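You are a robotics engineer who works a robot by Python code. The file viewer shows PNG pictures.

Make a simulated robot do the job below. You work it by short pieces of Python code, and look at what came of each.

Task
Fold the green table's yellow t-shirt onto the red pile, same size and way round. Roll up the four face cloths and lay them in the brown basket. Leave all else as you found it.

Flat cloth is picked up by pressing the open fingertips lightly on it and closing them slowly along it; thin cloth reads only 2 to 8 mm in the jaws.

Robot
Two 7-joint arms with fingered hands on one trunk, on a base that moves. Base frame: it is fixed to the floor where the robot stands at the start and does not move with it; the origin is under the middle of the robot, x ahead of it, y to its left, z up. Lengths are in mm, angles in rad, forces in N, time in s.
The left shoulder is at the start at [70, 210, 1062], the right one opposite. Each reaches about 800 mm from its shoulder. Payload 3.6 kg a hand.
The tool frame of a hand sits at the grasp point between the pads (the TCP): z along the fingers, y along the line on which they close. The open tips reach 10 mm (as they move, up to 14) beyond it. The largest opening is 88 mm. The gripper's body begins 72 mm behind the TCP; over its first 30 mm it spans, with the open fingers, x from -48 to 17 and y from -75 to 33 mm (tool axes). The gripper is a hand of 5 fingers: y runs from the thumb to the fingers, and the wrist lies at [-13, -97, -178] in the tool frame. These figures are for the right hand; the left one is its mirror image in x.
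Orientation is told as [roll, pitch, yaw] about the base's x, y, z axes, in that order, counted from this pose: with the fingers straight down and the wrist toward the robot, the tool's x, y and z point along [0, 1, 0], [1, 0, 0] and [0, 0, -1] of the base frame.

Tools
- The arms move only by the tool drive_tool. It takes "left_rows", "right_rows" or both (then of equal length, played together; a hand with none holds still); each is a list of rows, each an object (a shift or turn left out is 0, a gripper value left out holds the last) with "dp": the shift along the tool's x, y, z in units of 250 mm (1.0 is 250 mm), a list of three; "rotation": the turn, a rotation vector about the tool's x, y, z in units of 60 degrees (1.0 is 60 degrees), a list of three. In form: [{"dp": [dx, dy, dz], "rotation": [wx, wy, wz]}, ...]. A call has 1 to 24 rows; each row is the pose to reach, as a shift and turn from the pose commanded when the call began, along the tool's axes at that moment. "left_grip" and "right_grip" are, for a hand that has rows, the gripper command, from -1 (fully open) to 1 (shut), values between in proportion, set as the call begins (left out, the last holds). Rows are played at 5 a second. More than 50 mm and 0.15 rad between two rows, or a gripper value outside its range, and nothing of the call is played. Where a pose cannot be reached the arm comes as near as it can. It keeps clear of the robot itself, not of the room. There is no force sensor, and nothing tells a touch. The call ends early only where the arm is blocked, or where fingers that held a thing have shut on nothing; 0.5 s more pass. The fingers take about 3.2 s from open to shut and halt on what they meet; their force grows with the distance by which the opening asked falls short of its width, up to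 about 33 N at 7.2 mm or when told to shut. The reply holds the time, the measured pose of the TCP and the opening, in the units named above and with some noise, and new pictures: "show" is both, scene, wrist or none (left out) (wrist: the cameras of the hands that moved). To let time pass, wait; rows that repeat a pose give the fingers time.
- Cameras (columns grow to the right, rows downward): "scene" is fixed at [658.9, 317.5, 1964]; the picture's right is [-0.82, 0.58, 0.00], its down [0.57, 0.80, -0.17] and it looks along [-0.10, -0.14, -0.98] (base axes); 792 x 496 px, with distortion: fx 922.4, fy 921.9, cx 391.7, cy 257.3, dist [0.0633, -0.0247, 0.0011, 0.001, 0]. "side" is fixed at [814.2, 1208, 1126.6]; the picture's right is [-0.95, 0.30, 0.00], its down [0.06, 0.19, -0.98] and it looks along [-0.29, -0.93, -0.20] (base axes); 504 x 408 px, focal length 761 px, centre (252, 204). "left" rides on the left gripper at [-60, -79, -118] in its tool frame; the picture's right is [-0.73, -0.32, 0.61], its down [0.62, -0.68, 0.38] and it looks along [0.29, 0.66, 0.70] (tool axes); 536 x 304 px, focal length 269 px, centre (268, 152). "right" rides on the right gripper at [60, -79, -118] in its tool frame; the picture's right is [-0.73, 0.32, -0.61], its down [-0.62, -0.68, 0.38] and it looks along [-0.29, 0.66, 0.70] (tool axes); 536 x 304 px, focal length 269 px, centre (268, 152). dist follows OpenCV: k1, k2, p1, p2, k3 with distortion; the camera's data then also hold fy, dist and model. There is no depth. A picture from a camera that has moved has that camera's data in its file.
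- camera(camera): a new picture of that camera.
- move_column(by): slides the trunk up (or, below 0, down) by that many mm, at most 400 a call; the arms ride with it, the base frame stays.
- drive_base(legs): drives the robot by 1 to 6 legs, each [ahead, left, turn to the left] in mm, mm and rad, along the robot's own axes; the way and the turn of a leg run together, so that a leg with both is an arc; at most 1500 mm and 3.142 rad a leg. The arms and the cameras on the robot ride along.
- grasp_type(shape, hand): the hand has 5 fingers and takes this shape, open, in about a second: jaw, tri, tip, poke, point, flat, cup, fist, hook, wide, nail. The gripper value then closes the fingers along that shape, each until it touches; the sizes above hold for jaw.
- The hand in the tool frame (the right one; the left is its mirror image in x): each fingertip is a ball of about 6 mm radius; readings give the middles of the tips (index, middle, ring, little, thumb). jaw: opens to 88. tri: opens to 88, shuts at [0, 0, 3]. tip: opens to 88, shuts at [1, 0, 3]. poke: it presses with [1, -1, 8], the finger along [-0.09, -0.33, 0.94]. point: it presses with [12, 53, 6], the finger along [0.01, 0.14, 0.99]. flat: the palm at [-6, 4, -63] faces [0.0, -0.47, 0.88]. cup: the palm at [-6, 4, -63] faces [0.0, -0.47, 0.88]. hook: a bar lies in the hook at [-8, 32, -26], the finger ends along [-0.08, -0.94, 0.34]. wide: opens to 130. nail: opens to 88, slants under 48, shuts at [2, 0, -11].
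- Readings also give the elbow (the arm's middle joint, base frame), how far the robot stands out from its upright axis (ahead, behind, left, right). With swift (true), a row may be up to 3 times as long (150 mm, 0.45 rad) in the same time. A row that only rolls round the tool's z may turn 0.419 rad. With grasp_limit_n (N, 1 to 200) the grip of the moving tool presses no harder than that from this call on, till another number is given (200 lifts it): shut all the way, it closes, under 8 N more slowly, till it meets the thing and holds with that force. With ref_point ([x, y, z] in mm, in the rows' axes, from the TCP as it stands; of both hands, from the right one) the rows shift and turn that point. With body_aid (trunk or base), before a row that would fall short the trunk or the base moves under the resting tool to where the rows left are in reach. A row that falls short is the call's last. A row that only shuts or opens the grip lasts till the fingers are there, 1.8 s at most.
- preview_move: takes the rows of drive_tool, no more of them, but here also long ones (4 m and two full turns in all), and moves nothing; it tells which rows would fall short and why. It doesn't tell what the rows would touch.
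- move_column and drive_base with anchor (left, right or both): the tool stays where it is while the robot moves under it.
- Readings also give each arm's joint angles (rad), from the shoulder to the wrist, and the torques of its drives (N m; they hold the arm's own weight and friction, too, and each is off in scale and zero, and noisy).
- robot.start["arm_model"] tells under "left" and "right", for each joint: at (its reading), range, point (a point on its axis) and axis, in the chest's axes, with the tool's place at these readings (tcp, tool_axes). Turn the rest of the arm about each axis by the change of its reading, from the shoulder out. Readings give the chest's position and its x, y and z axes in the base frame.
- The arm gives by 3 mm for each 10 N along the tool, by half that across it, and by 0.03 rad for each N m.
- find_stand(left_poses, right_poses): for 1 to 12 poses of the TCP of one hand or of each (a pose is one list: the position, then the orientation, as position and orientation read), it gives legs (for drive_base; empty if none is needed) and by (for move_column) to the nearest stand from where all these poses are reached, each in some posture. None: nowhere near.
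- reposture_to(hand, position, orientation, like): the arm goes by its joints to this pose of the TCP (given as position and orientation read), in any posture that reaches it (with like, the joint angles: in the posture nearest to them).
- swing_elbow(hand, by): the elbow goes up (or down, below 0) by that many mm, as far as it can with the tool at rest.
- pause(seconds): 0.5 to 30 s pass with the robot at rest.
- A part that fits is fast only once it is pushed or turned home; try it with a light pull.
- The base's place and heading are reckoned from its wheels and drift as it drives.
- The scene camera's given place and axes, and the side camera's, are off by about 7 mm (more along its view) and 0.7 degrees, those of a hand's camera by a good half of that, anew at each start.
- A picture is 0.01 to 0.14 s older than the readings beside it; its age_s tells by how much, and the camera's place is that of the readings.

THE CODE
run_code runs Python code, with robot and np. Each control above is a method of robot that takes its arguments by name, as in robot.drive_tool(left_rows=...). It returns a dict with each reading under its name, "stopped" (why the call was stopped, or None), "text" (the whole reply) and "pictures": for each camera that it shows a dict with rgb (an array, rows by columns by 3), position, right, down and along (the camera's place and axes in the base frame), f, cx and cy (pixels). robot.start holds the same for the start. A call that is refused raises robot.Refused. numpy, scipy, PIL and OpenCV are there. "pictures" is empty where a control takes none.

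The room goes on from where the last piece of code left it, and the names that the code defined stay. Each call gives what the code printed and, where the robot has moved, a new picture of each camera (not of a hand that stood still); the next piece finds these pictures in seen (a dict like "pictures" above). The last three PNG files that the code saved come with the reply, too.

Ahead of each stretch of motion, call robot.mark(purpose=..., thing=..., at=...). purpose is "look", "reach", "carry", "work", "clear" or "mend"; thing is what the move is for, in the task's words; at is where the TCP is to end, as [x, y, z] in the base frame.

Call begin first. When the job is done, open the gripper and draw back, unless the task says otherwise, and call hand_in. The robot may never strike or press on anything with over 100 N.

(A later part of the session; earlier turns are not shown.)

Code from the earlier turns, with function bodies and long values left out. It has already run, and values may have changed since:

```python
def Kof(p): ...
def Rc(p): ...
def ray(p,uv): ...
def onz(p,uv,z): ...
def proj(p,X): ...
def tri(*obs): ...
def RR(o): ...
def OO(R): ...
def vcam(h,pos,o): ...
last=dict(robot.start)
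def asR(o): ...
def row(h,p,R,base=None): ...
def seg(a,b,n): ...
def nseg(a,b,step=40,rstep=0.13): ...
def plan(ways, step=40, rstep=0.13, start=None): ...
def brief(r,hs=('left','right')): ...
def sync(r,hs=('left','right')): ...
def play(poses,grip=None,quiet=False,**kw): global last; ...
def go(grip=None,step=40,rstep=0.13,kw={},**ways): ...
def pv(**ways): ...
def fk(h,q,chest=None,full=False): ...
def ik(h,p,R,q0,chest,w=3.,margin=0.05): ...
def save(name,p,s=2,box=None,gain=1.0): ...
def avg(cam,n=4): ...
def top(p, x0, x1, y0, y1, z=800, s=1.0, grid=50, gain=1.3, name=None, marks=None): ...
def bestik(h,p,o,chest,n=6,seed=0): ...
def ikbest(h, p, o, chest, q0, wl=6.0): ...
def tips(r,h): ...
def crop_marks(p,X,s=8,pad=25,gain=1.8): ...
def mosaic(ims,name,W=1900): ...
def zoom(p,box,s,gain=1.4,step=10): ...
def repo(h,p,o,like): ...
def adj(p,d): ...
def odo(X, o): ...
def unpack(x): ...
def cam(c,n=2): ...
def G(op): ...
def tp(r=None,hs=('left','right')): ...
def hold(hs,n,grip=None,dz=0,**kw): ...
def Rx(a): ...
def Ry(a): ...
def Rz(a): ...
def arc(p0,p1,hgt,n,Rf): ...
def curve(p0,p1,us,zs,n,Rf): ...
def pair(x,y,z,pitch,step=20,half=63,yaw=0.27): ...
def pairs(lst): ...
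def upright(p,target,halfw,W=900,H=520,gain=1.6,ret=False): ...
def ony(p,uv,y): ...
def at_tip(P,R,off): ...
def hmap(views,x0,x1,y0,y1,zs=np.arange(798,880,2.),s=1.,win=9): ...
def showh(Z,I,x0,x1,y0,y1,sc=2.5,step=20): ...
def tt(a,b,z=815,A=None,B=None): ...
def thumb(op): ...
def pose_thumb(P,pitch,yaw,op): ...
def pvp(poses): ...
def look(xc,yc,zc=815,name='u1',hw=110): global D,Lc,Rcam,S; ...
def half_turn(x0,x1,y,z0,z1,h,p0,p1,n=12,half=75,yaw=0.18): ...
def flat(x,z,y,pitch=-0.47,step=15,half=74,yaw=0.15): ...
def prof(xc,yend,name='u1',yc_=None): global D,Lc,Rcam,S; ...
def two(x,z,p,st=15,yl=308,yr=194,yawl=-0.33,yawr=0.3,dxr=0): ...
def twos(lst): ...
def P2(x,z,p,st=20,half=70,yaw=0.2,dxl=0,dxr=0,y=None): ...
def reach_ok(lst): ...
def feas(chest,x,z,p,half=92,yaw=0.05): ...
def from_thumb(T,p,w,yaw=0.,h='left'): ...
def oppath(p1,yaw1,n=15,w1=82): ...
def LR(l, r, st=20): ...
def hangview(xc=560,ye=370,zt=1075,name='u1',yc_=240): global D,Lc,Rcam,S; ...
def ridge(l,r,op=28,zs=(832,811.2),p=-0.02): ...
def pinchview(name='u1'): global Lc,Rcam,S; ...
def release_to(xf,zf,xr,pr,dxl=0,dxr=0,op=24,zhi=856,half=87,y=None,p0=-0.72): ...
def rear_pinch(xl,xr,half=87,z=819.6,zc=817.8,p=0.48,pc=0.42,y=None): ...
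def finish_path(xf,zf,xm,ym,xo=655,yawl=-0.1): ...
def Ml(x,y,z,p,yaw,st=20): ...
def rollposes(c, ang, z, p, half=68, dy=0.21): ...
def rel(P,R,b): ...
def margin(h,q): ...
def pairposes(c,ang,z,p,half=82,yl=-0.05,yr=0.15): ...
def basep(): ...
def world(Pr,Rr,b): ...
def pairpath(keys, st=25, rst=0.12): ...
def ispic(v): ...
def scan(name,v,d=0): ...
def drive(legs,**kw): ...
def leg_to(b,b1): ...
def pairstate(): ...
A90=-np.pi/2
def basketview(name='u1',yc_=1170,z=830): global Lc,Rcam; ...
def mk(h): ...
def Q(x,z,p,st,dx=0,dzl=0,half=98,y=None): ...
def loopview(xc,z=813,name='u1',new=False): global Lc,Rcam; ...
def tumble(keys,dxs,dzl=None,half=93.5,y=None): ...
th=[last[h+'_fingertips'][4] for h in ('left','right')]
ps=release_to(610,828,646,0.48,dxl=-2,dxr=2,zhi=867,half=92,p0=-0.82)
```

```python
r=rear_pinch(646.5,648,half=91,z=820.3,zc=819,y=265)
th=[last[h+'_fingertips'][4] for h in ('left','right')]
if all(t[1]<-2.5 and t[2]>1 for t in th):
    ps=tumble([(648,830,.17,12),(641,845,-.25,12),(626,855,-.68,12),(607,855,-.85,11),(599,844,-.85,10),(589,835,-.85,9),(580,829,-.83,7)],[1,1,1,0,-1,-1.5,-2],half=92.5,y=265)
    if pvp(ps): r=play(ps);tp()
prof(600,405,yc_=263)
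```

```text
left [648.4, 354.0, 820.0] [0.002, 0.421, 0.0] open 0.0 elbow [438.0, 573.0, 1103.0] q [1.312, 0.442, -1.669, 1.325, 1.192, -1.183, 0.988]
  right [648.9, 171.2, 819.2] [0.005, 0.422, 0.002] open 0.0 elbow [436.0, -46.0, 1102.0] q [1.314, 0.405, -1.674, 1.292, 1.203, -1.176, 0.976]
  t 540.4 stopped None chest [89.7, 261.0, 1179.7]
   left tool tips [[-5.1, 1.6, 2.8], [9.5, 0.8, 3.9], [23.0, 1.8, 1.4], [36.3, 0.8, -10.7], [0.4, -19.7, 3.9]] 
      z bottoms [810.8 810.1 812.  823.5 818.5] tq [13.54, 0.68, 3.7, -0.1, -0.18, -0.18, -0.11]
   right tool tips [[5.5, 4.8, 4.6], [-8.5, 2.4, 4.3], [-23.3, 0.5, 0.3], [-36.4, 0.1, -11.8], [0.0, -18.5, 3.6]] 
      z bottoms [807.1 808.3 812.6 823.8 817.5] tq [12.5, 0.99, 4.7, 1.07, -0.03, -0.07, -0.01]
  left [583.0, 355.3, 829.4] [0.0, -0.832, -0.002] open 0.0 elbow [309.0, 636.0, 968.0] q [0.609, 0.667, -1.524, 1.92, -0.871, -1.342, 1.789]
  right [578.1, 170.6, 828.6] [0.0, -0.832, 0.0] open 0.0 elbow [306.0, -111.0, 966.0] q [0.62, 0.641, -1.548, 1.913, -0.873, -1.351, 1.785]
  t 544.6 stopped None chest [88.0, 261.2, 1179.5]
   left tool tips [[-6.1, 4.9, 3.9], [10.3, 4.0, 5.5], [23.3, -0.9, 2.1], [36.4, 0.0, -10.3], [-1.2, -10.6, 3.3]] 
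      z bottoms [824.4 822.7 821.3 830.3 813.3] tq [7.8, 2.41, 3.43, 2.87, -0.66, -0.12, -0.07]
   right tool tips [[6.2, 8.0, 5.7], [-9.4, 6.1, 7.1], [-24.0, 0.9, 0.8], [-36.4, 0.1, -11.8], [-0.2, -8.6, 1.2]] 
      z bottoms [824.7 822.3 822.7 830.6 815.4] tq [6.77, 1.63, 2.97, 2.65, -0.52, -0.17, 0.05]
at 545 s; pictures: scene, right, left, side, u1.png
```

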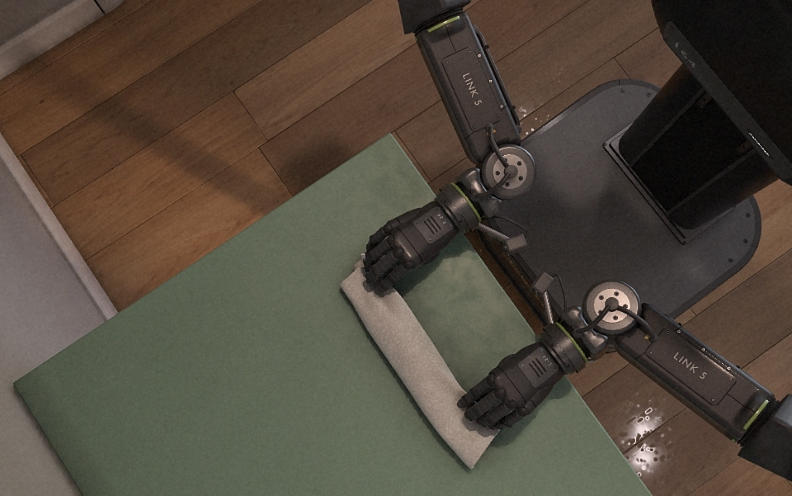

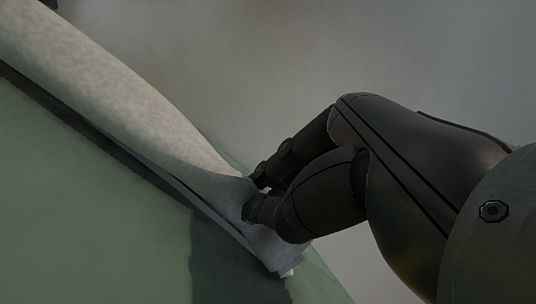

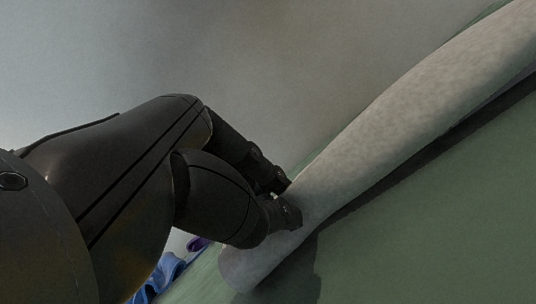

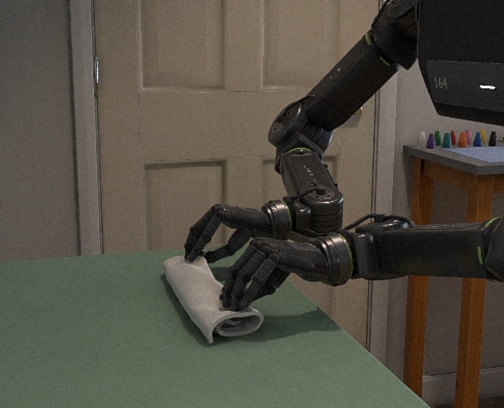

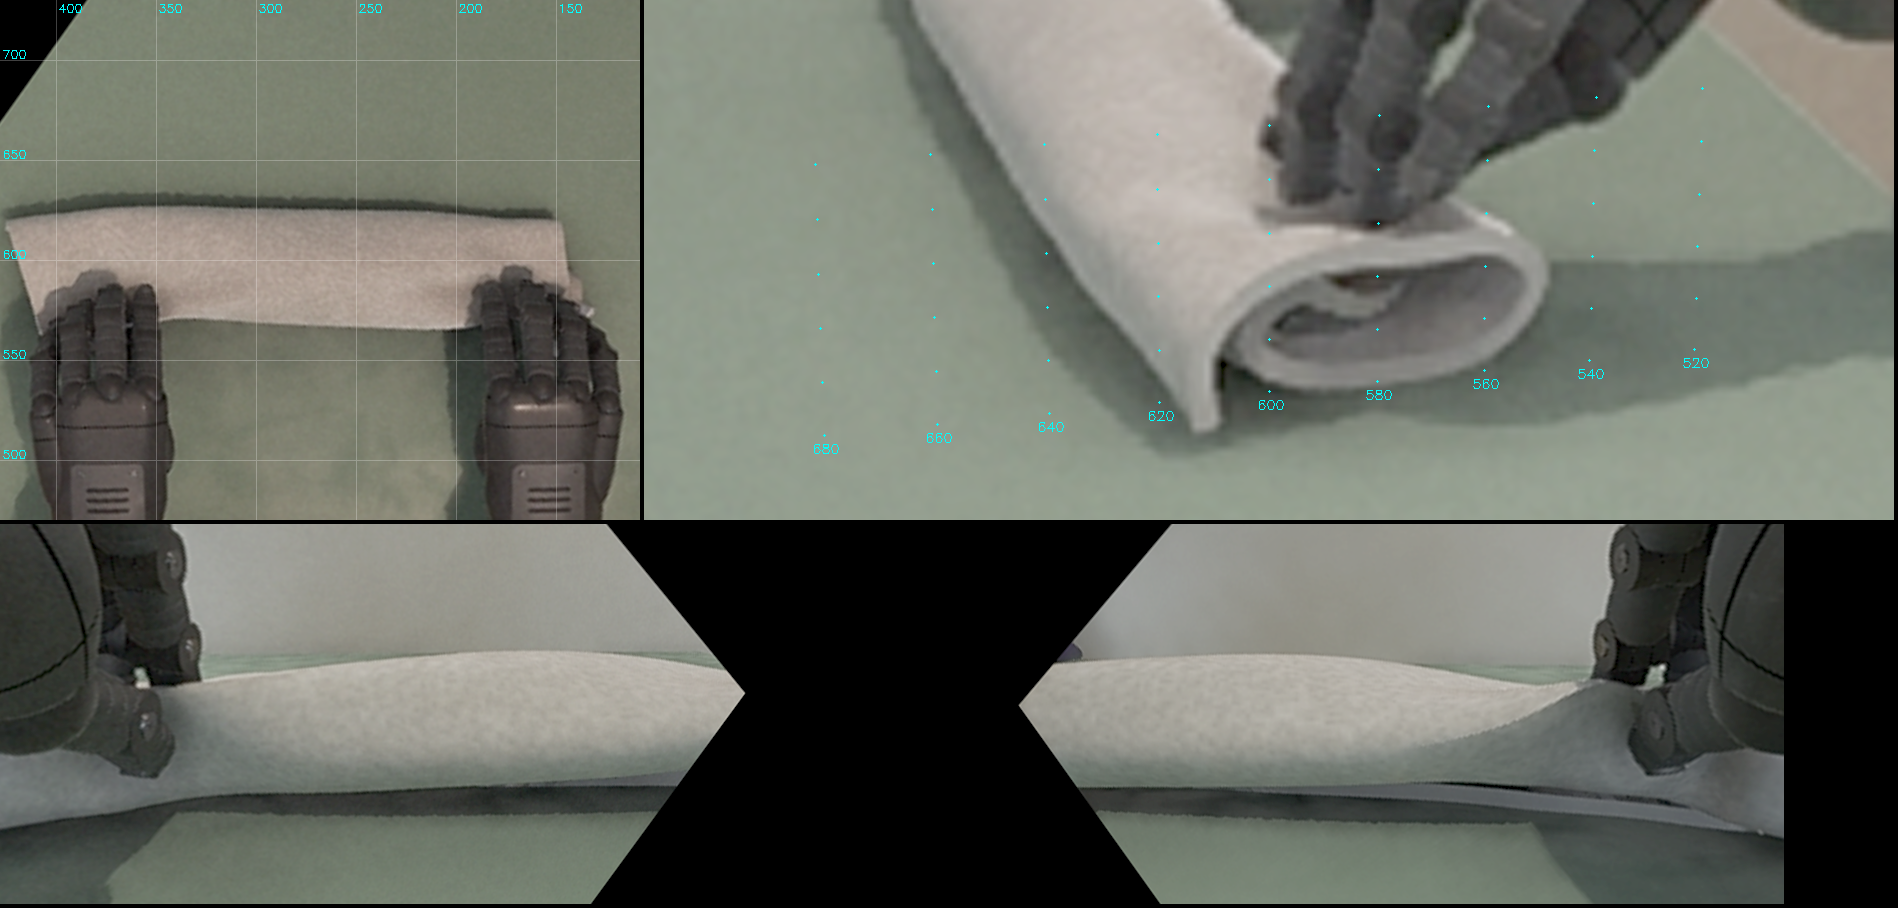

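```python
yc=265
ps=tumble([(586,838,-.68,8),(599,840,-.52,7),(611,835,-.42,6)],[-2,-2,-2],dzl=[1,1,0],half=92.5)
if pvp(ps): r=play(ps)
prof(615,405,yc_=265)
```

```text
left [613.2, 355.4, 835.8] [0.005, -0.422, -0.005] open 0.0 elbow [320.0, 630.0, 972.0] q [0.62, 0.637, -1.206, 1.965, -0.23, -1.244, 1.347]
  right [609.0, 170.5, 834.3] [0.005, -0.419, 0.0] open 0.0 elbow [317.0, -105.0, 970.0] q [0.625, 0.613, -1.22, 1.958, -0.234, -1.244, 1.351]
  t 546.6 stopped None chest [88.4, 261.2, 1179.8]
at 547 s; pictures: scene, right, left, side, u1.png
```

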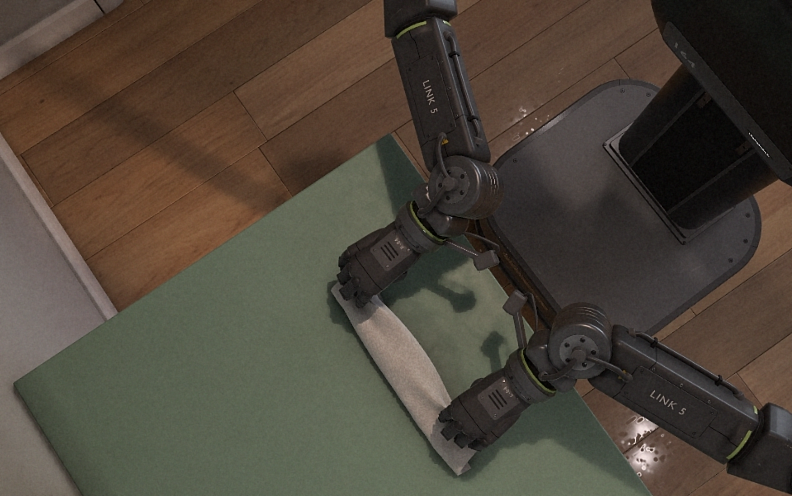

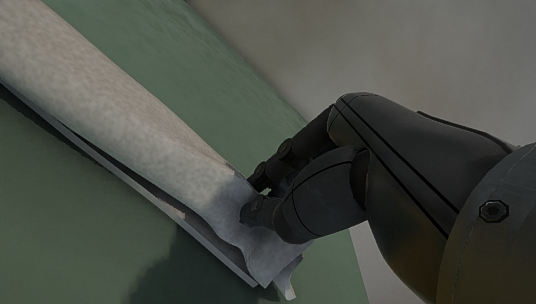

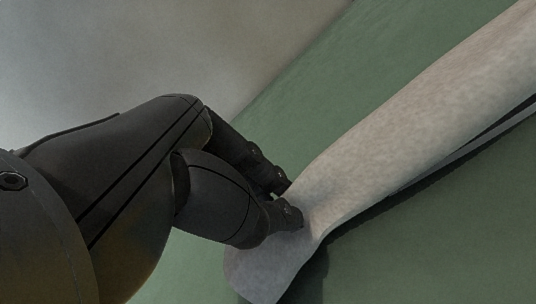

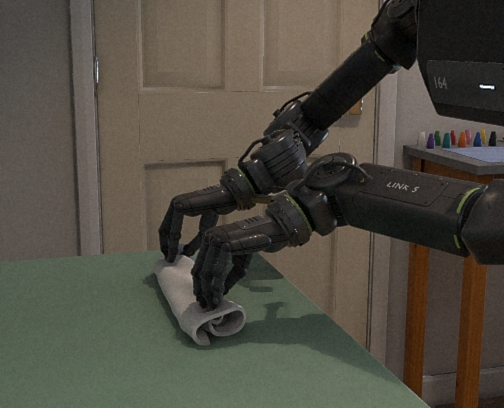

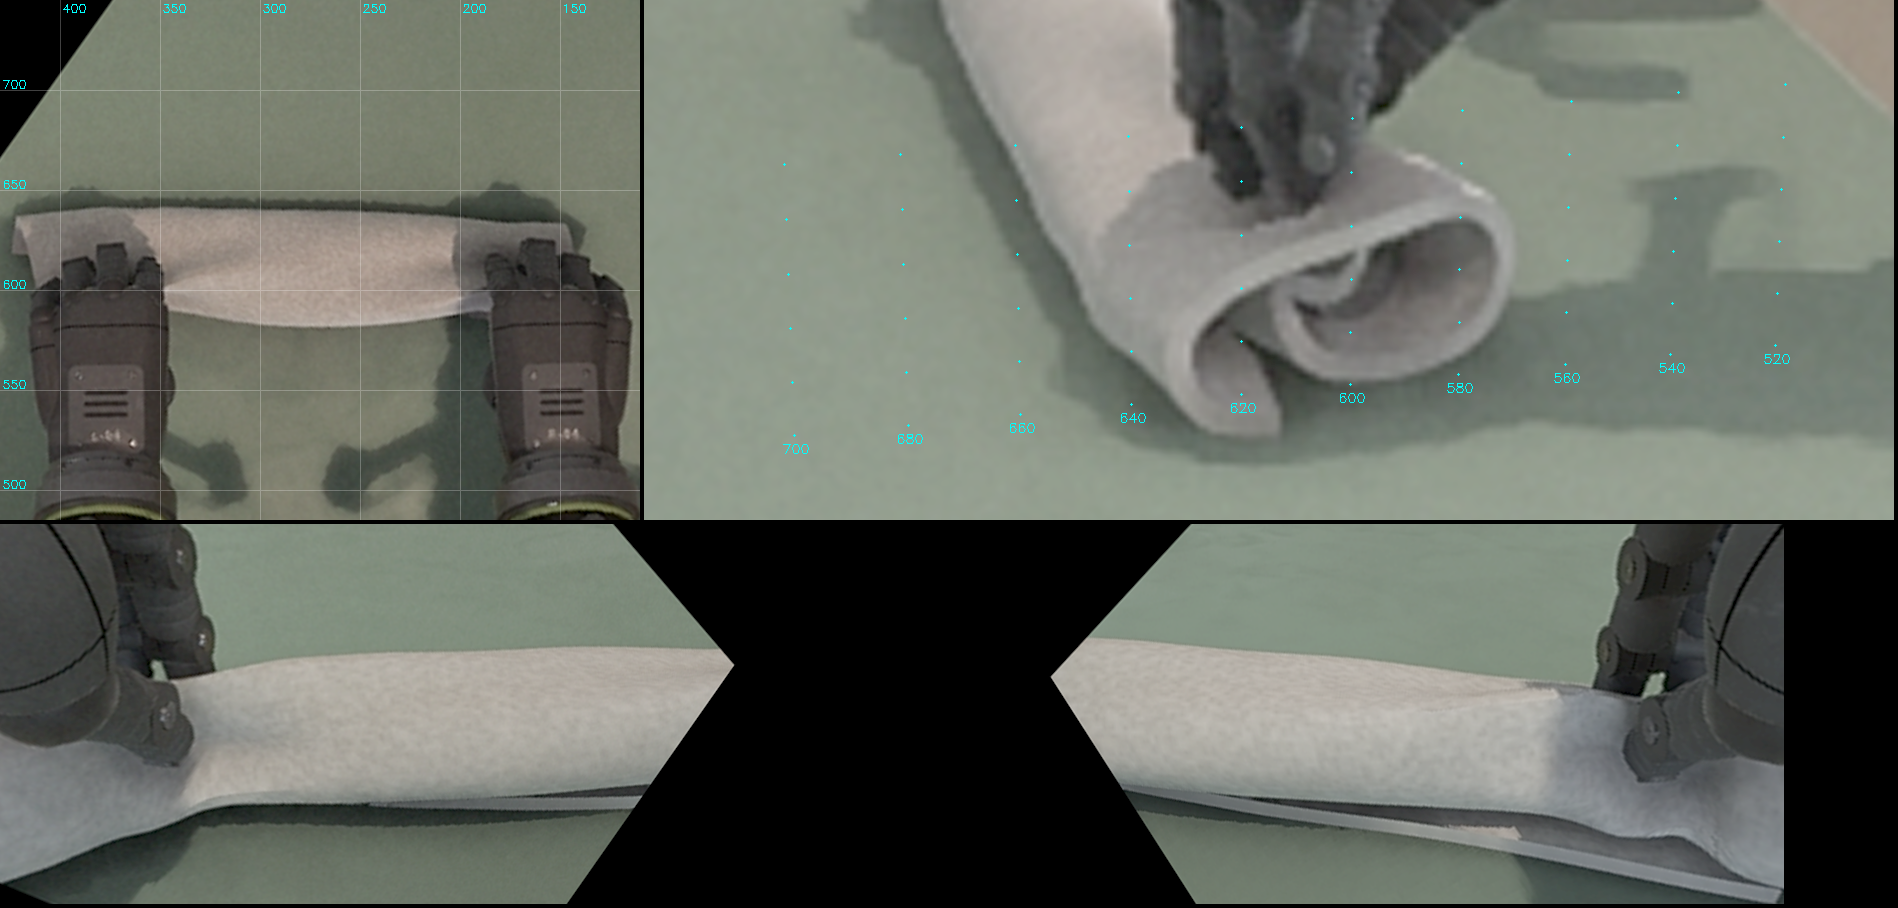

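```python
robot.mark(purpose='reach',thing='white face cloth (rolled)',at=[615,268,817])
ps=plan(twos([Q(611,839,-.40,1.4,-2,0,92.5),Q(614,856,-0.25,5,-2,0,91),P2(620,862,0.1,5,half=84,yaw=0.04,y=267)]),rstep=0.08)
print(len(ps['left']))
if pvp(ps): r=play(ps,{'left':G(82),'right':G(82)})
prof(615,405,yc_=265);loopview(620,818,'u2')
```

```text
12
  left [620.9, 348.8, 862.0] [-0.002, 0.1, -0.04] open 78.0 elbow [390.0, 616.0, 1037.0] q [0.983, 0.586, -1.236, 1.801, 0.613, -1.401, 1.101]
  right [619.6, 181.4, 861.1] [0.005, 0.103, 0.04] open 79.6 elbow [390.0, -87.0, 1035.0] q [0.991, 0.543, -1.248, 1.778, 0.609, -1.403, 1.103]
  t 549.6 stopped None chest [89.3, 261.2, 1179.3]
at 550 s; pictures: scene, right, left, side, u1.png, u2.png
```

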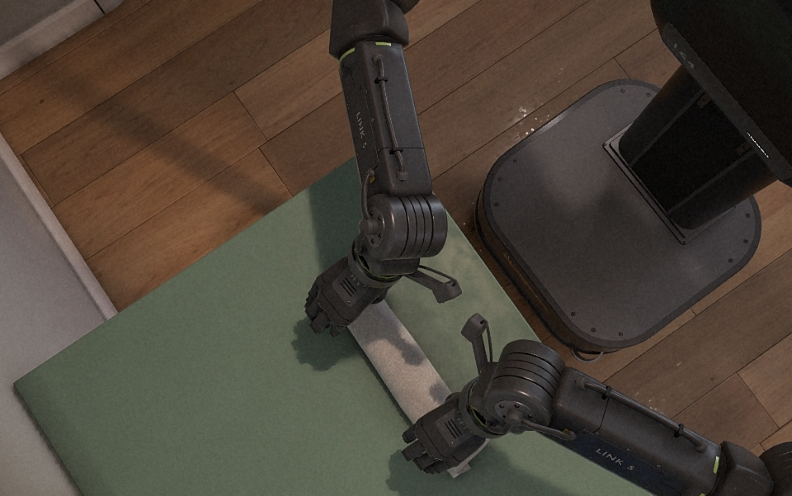

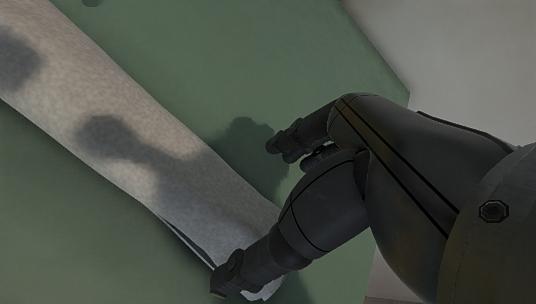

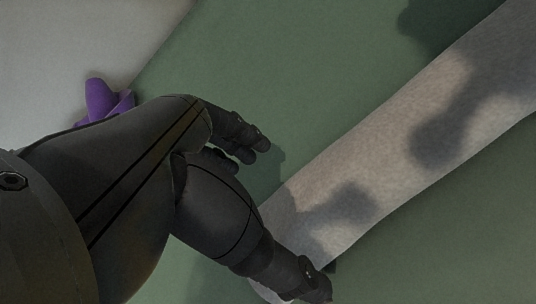

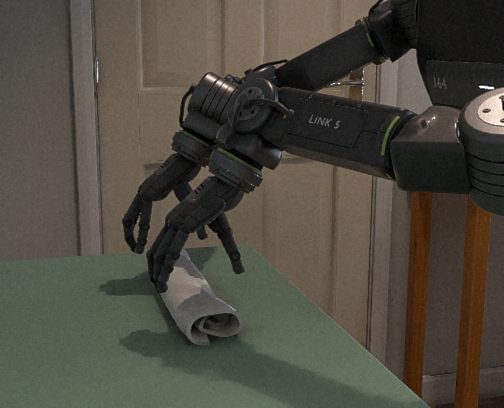

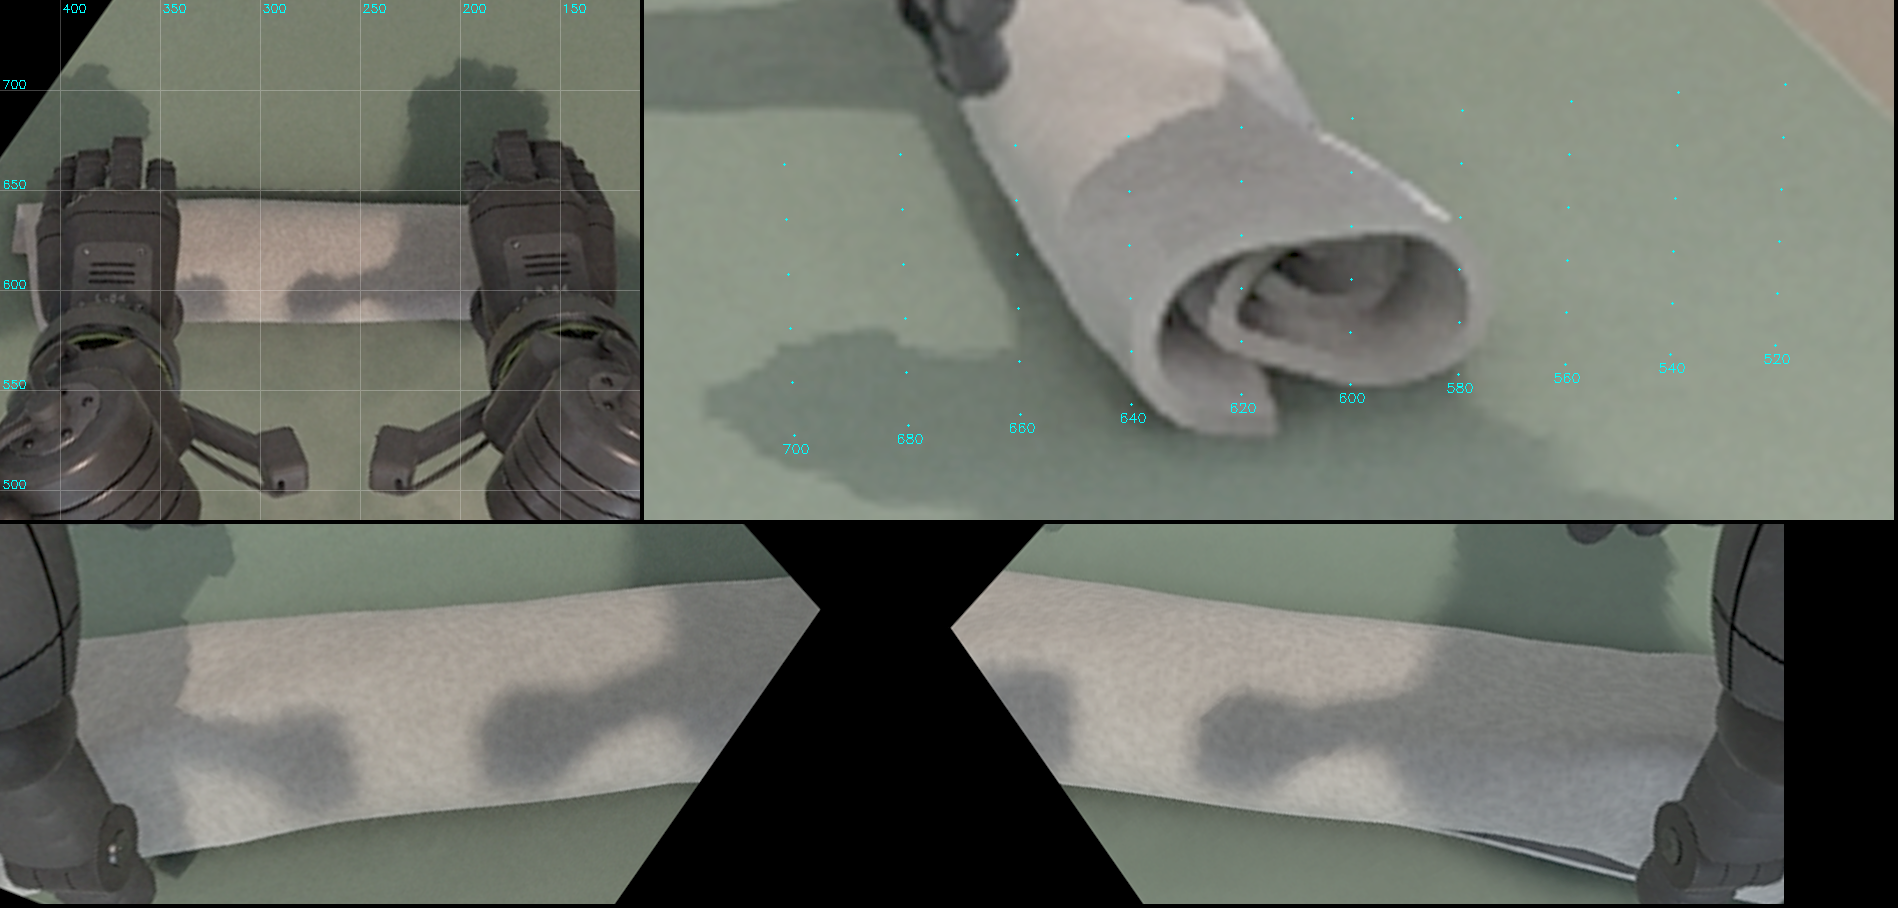

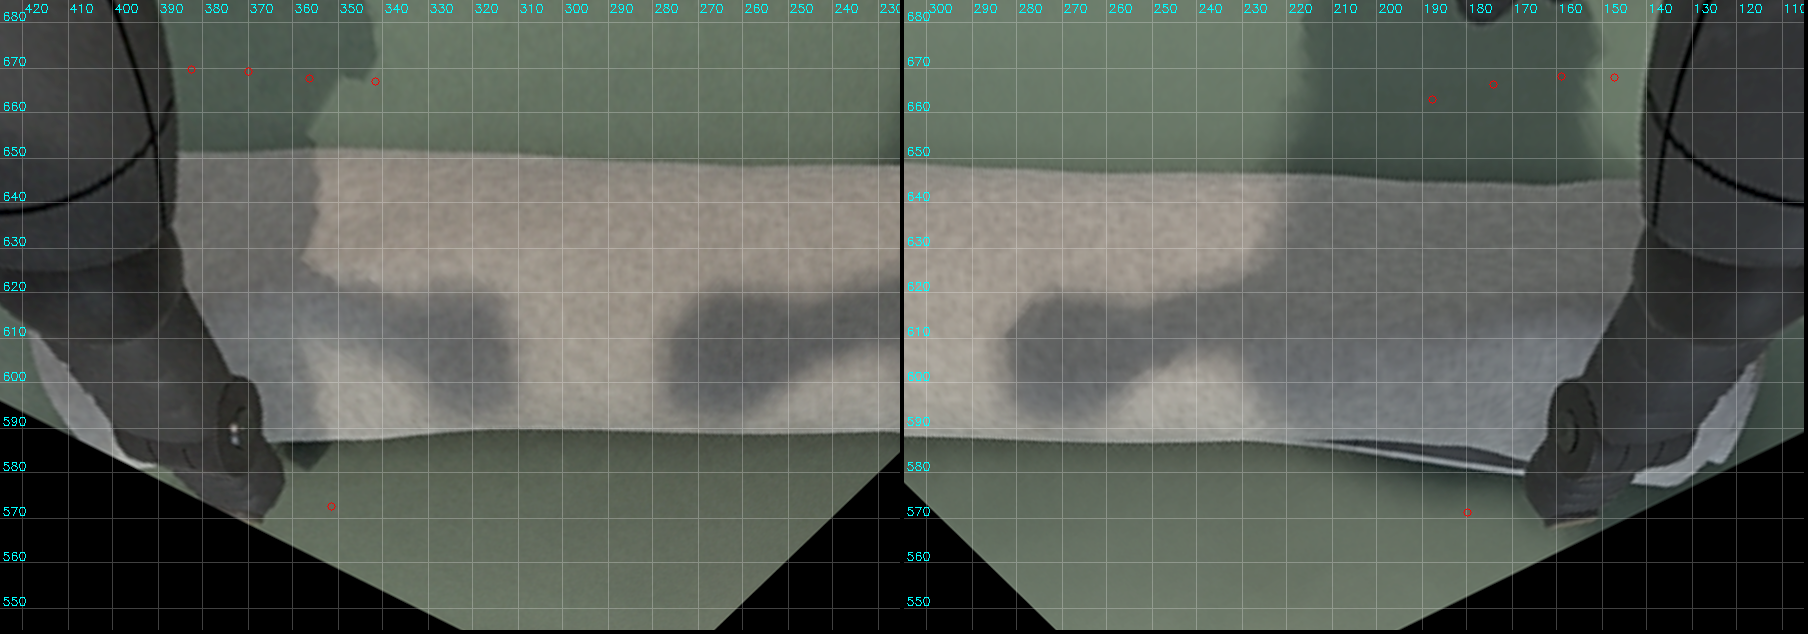

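```python
kk=dict(half=84,yaw=0.04,y=267,dxl=2,dxr=-2)
ps=plan(twos([P2(617,835,0.1,14,**kk),P2(616.5,817.5,0.1,7,**kk)]))
if pvp(ps):
    play(ps,quiet=True)
    r=play(plan(twos([P2(616.5,815,0.1,0.45,**kk)])),{'left':G(36),'right':G(36)});tp()
prof(615,405,yc_=265)
```

```text
left [618.9, 349.2, 815.8] [-0.002, 0.1, -0.038] open 18.7 elbow [391.0, 616.0, 1040.0] q [1.014, 0.592, -1.408, 1.733, 0.586, -1.257, 1.196]
  right [614.1, 181.0, 814.7] [0.005, 0.101, 0.038] open 17.6 elbow [390.0, -88.0, 1039.0] q [1.021, 0.553, -1.422, 1.723, 0.583, -1.265, 1.208]
  t 553.9 stopped None chest [89.3, 261.2, 1179.2]
   left tool tips [[-4.3, 14.0, 3.6], [8.8, 15.1, 4.1], [23.0, 9.4, 2.0], [36.6, 10.9, -9.8], [-0.6, -15.5, 1.4]] 
      z bottoms [804.8 804.2 806.8 818.4 810. ] tq [11.9, 1.21, 4.47, 1.77, -0.38, 0.07, -0.01]
   right tool tips [[4.8, 14.6, 2.8], [-8.8, 12.0, 2.7], [-23.8, 8.4, 1.1], [-35.8, 9.4, -9.9], [0.8, -14.5, 2.3]] 
      z bottoms [804.5 804.8 806.6 817.4 807.9] tq [10.99, 0.64, 4.92, 2.11, -0.25, 0.05, 0.03]
at 554 s; pictures: scene, right, left, side, u1.png
```

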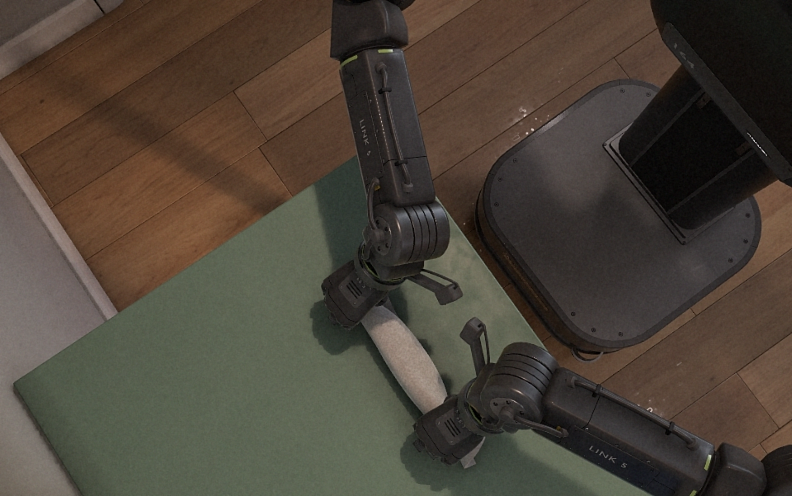

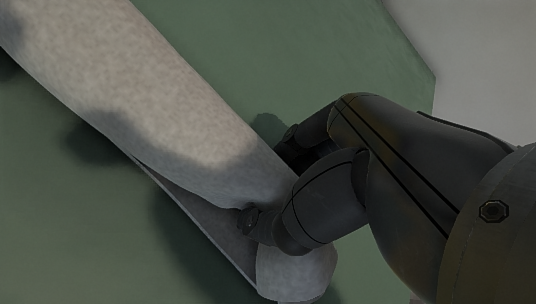

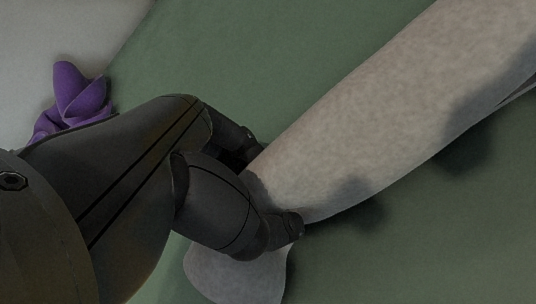

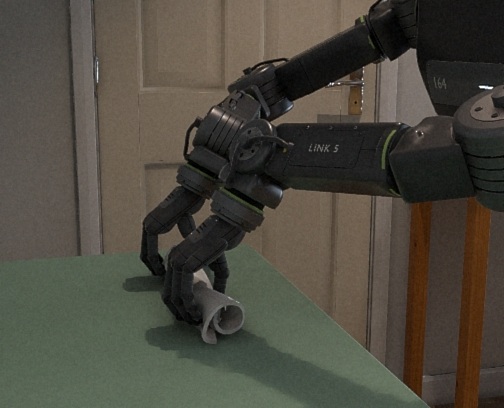

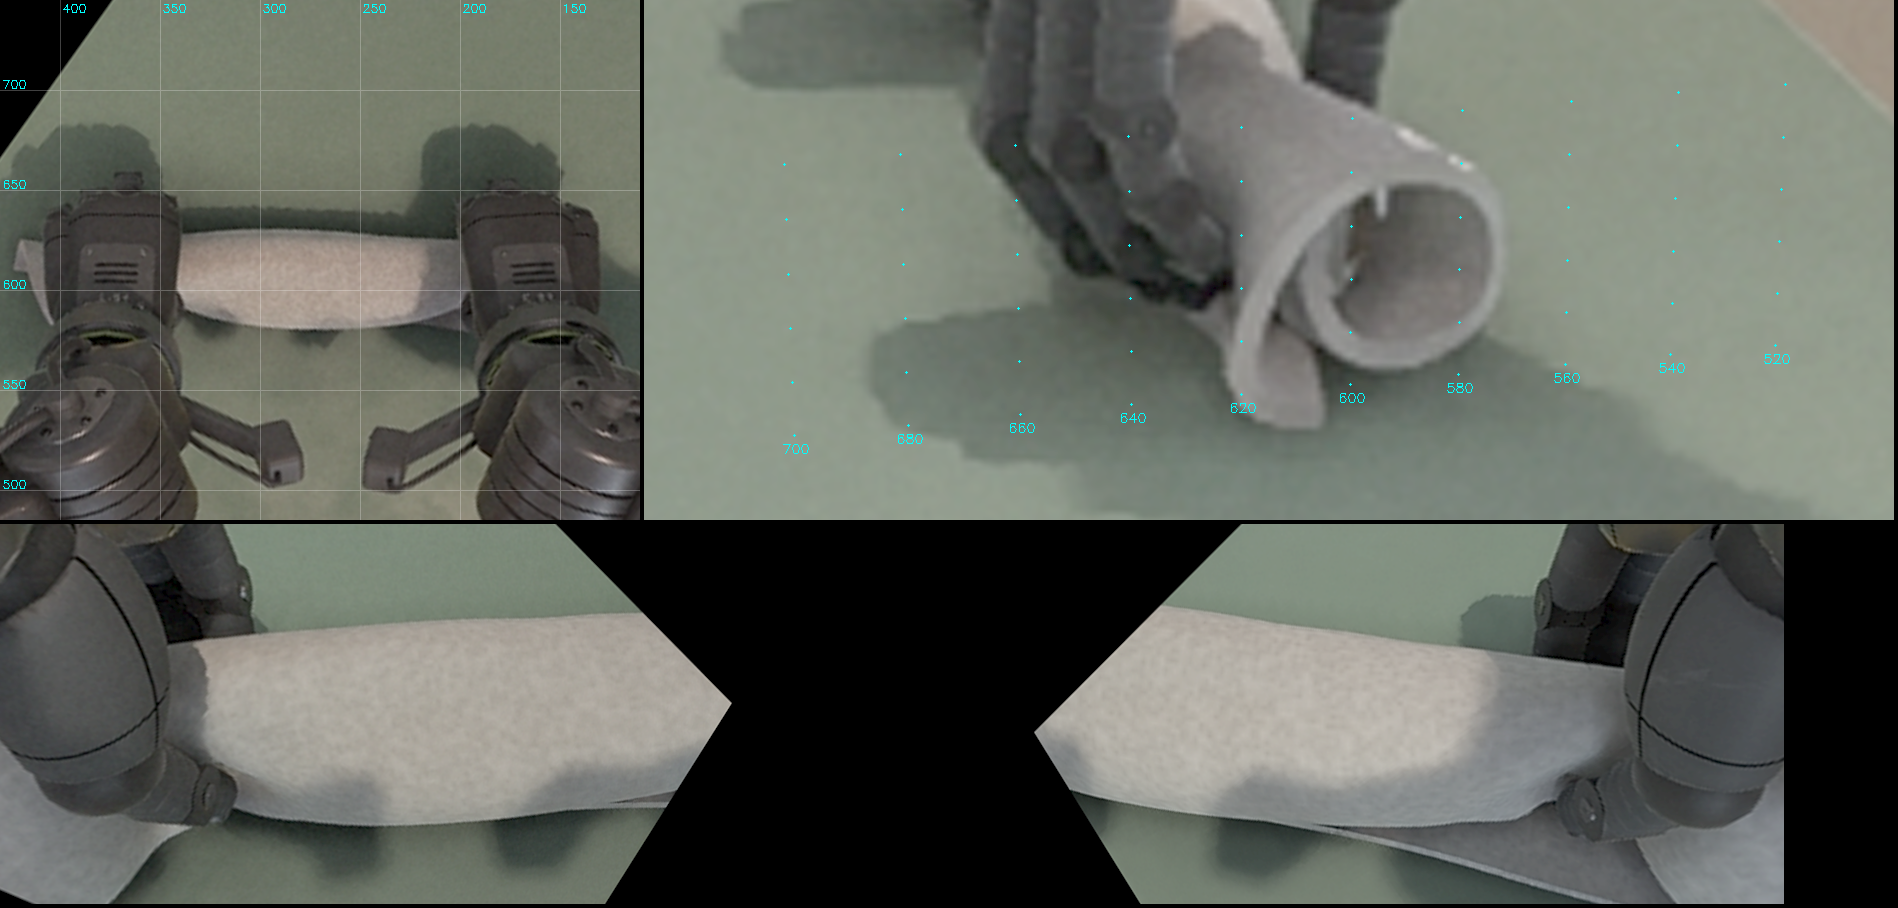

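```python
robot.mark(purpose='carry',thing='white face cloth (rolled) to the brown basket',at=[870,1240,935])
s0=pairstate()
ps=pairpath([s0,(620,267,0,838,0.1,85.5,-0.04,0.04,8),(632,265,0,880,0.08,86,-0.04,0.04,16),(645,263,0,960,0.05,86,-0.04,0.04,25)])
if pvp(ps): r=play(ps);tp()
hangview(640,405,990,yc_=263)
```

```text
left [645.7, 346.9, 960.5] [0.0, 0.054, -0.04] open 17.9 elbow [426.0, 623.0, 1184.0] q [1.604, 0.618, -1.721, 1.819, 0.988, -1.236, 1.306]
  right [645.2, 174.3, 959.4] [0.003, 0.052, 0.038] open 17.9 elbow [422.0, -101.0, 1179.0] q [1.585, 0.599, -1.702, 1.806, 0.979, -1.239, 1.297]
  t 556.5 stopped None chest [89.7, 261.1, 1179.2]
   left tool tips [[-4.3, 14.0, 3.6], [8.7, 16.7, 4.5], [23.0, 9.4, 2.0], [36.6, 10.9, -9.8], [-0.6, -15.5, 1.4]] 
      z bottoms [950.1 949.1 952.  963.7 953.9] tq [14.45, 0.42, 5.47, -0.83, -0.38, 0.1, -0.01]
   right tool tips [[4.8, 14.6, 2.8], [-8.8, 12.0, 2.7], [-23.8, 8.4, 1.1], [-35.8, 9.4, -9.9], [-0.3, -15.6, 1.6]] 
      z bottoms [949.9 950.1 951.8 962.7 952.6] tq [13.45, -0.29, 6.48, 0.11, -0.36, -0.05, -0.05]
at 557 s; pictures: scene, right, left, side, u1.png
```

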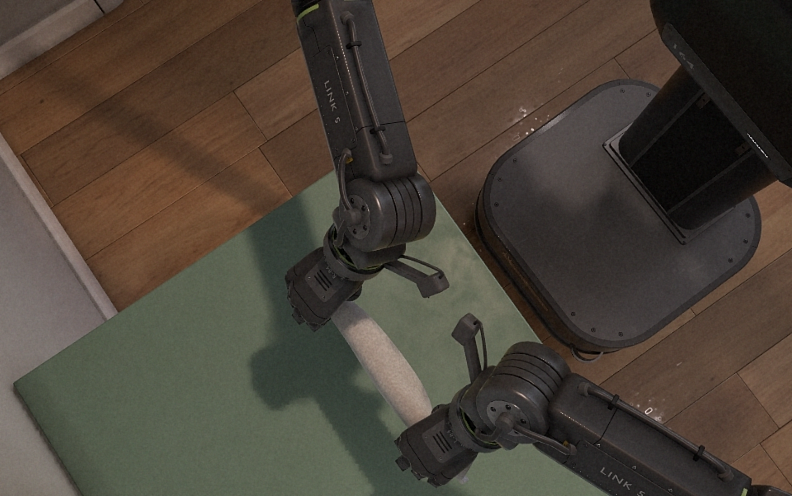

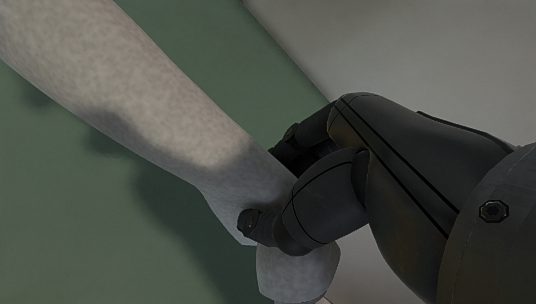

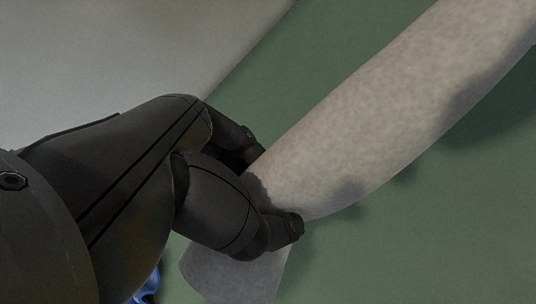

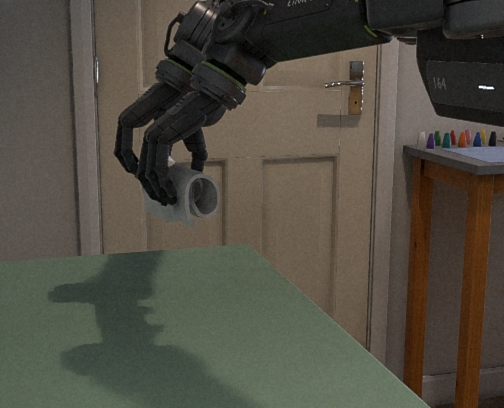

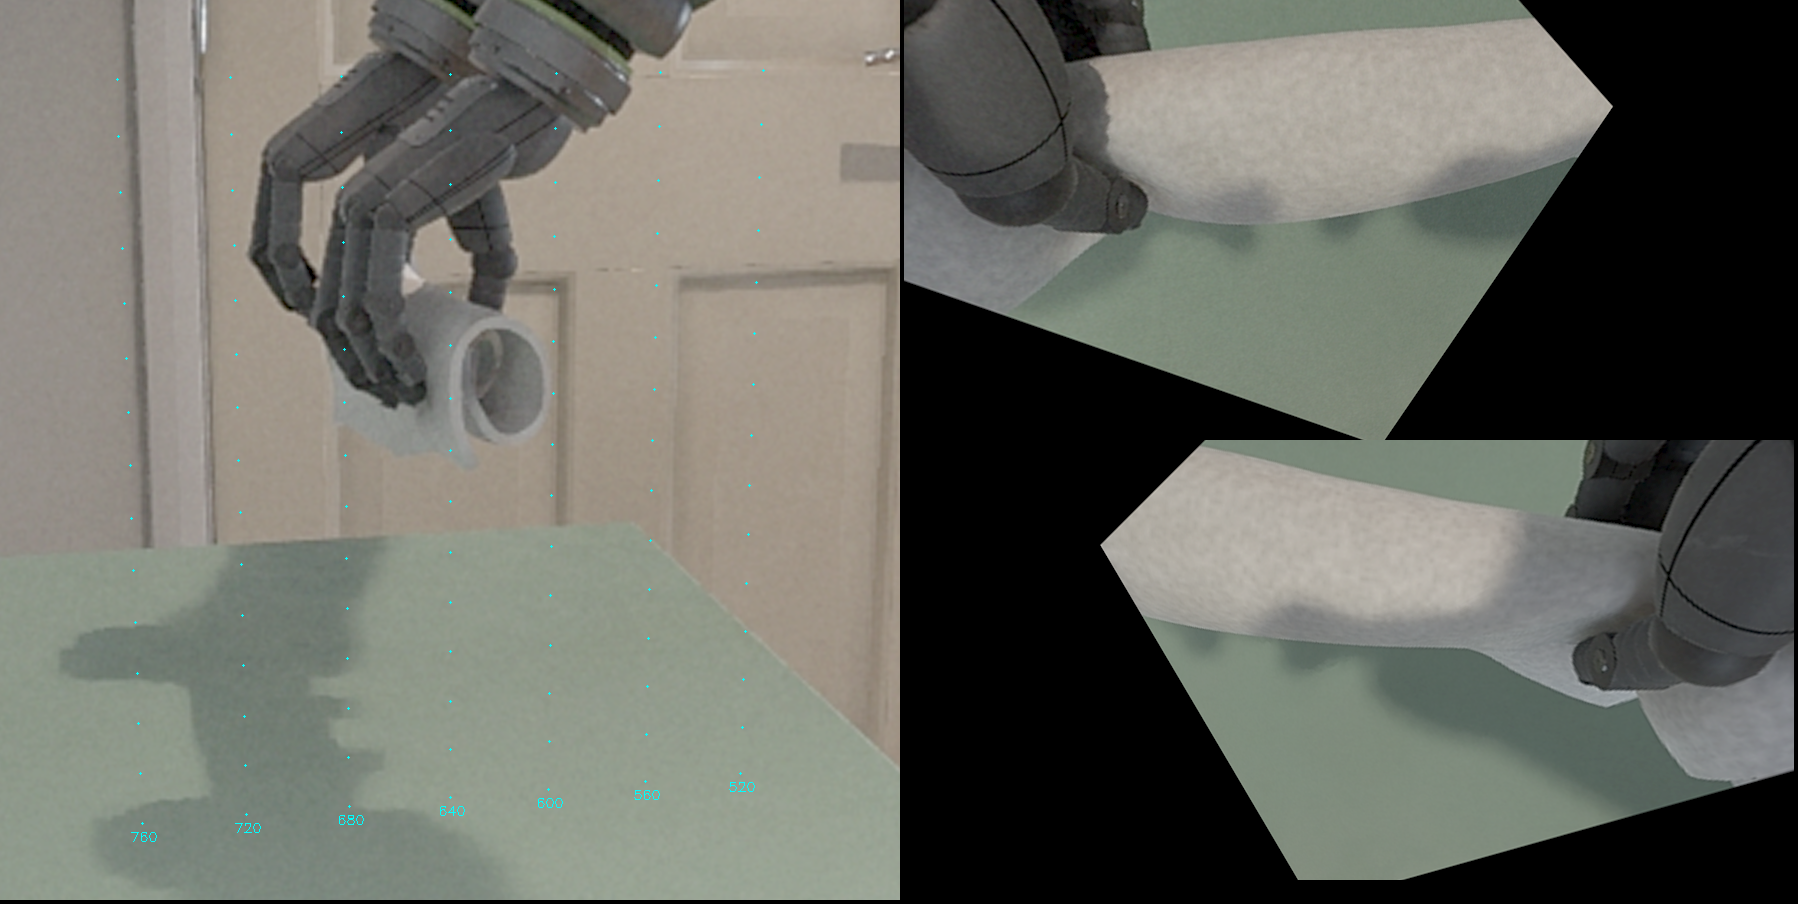

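```python
b=basep();b1=(150,1100,0);b2=(365,1150,0);b3=(402,1525,-0.68)
r=drive([leg_to(b,b1),leg_to(b1,b2),leg_to(b2,b3)]);brief(r)
La,Ra=cam('left',2),cam('right',2)
if not r['stopped']:
    s0=pairstate();print(np.round(s0,2))
    ps=pairpath([s0,(865,1255,A90,925,0.05,86,-0.04,0.11)],rst=0.11)
    if pvp(ps): r=play(ps)
Lc=cam('left',2);Rcam=cam('right',2)
mosaic([top(p,680,1080,1030,1400,858,1.2) for p in (La,Ra,Lc,Rcam)]+[top(p,680,1080,1030,1400,825,1.2) for p in (La,Ra,Lc,Rcam)],'u1')
```

```text
base [386.1, 1509.5, -0.654] stopped None t 564.8
  left [885.6, 1236.4, 960.1] [0.0, 0.054, -0.688] open 17.9 elbow [876.0, 1590.0, 1184.0] q [1.604, 0.618, -1.721, 1.819, 0.988, -1.236, 1.306]
  right [781.1, 1099.2, 958.8] [0.005, 0.052, -0.607] open 17.6 elbow [438.0, 1014.0, 1179.0] q [1.585, 0.597, -1.7, 1.806, 0.977, -1.239, 1.297]
  t 564.8 stopped None chest [390.0, 1502.6, 1179.1]
[ 833.4 1167.8   -0.7  959.5    0.1   86.2   -0.     0. ]
  left [951.5, 1255.8, 924.7] [-0.005, 0.051, -1.609] open 17.9 elbow [878.0, 1620.0, 1153.0] q [1.47, 0.716, -1.641, 1.419, 1.696, -0.852, -0.319]
  right [780.0, 1256.2, 925.5] [0.005, 0.049, -1.463] open 17.6 elbow [581.0, 1170.0, 1270.0] q [1.927, -0.124, -2.155, 1.66, 1.524, -1.41, 2.529]
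  t 568.3 stopped None chest [391.3, 1505.0, 1180.1]
at 568 s; pictures: scene, right, left, side, u1.png
```

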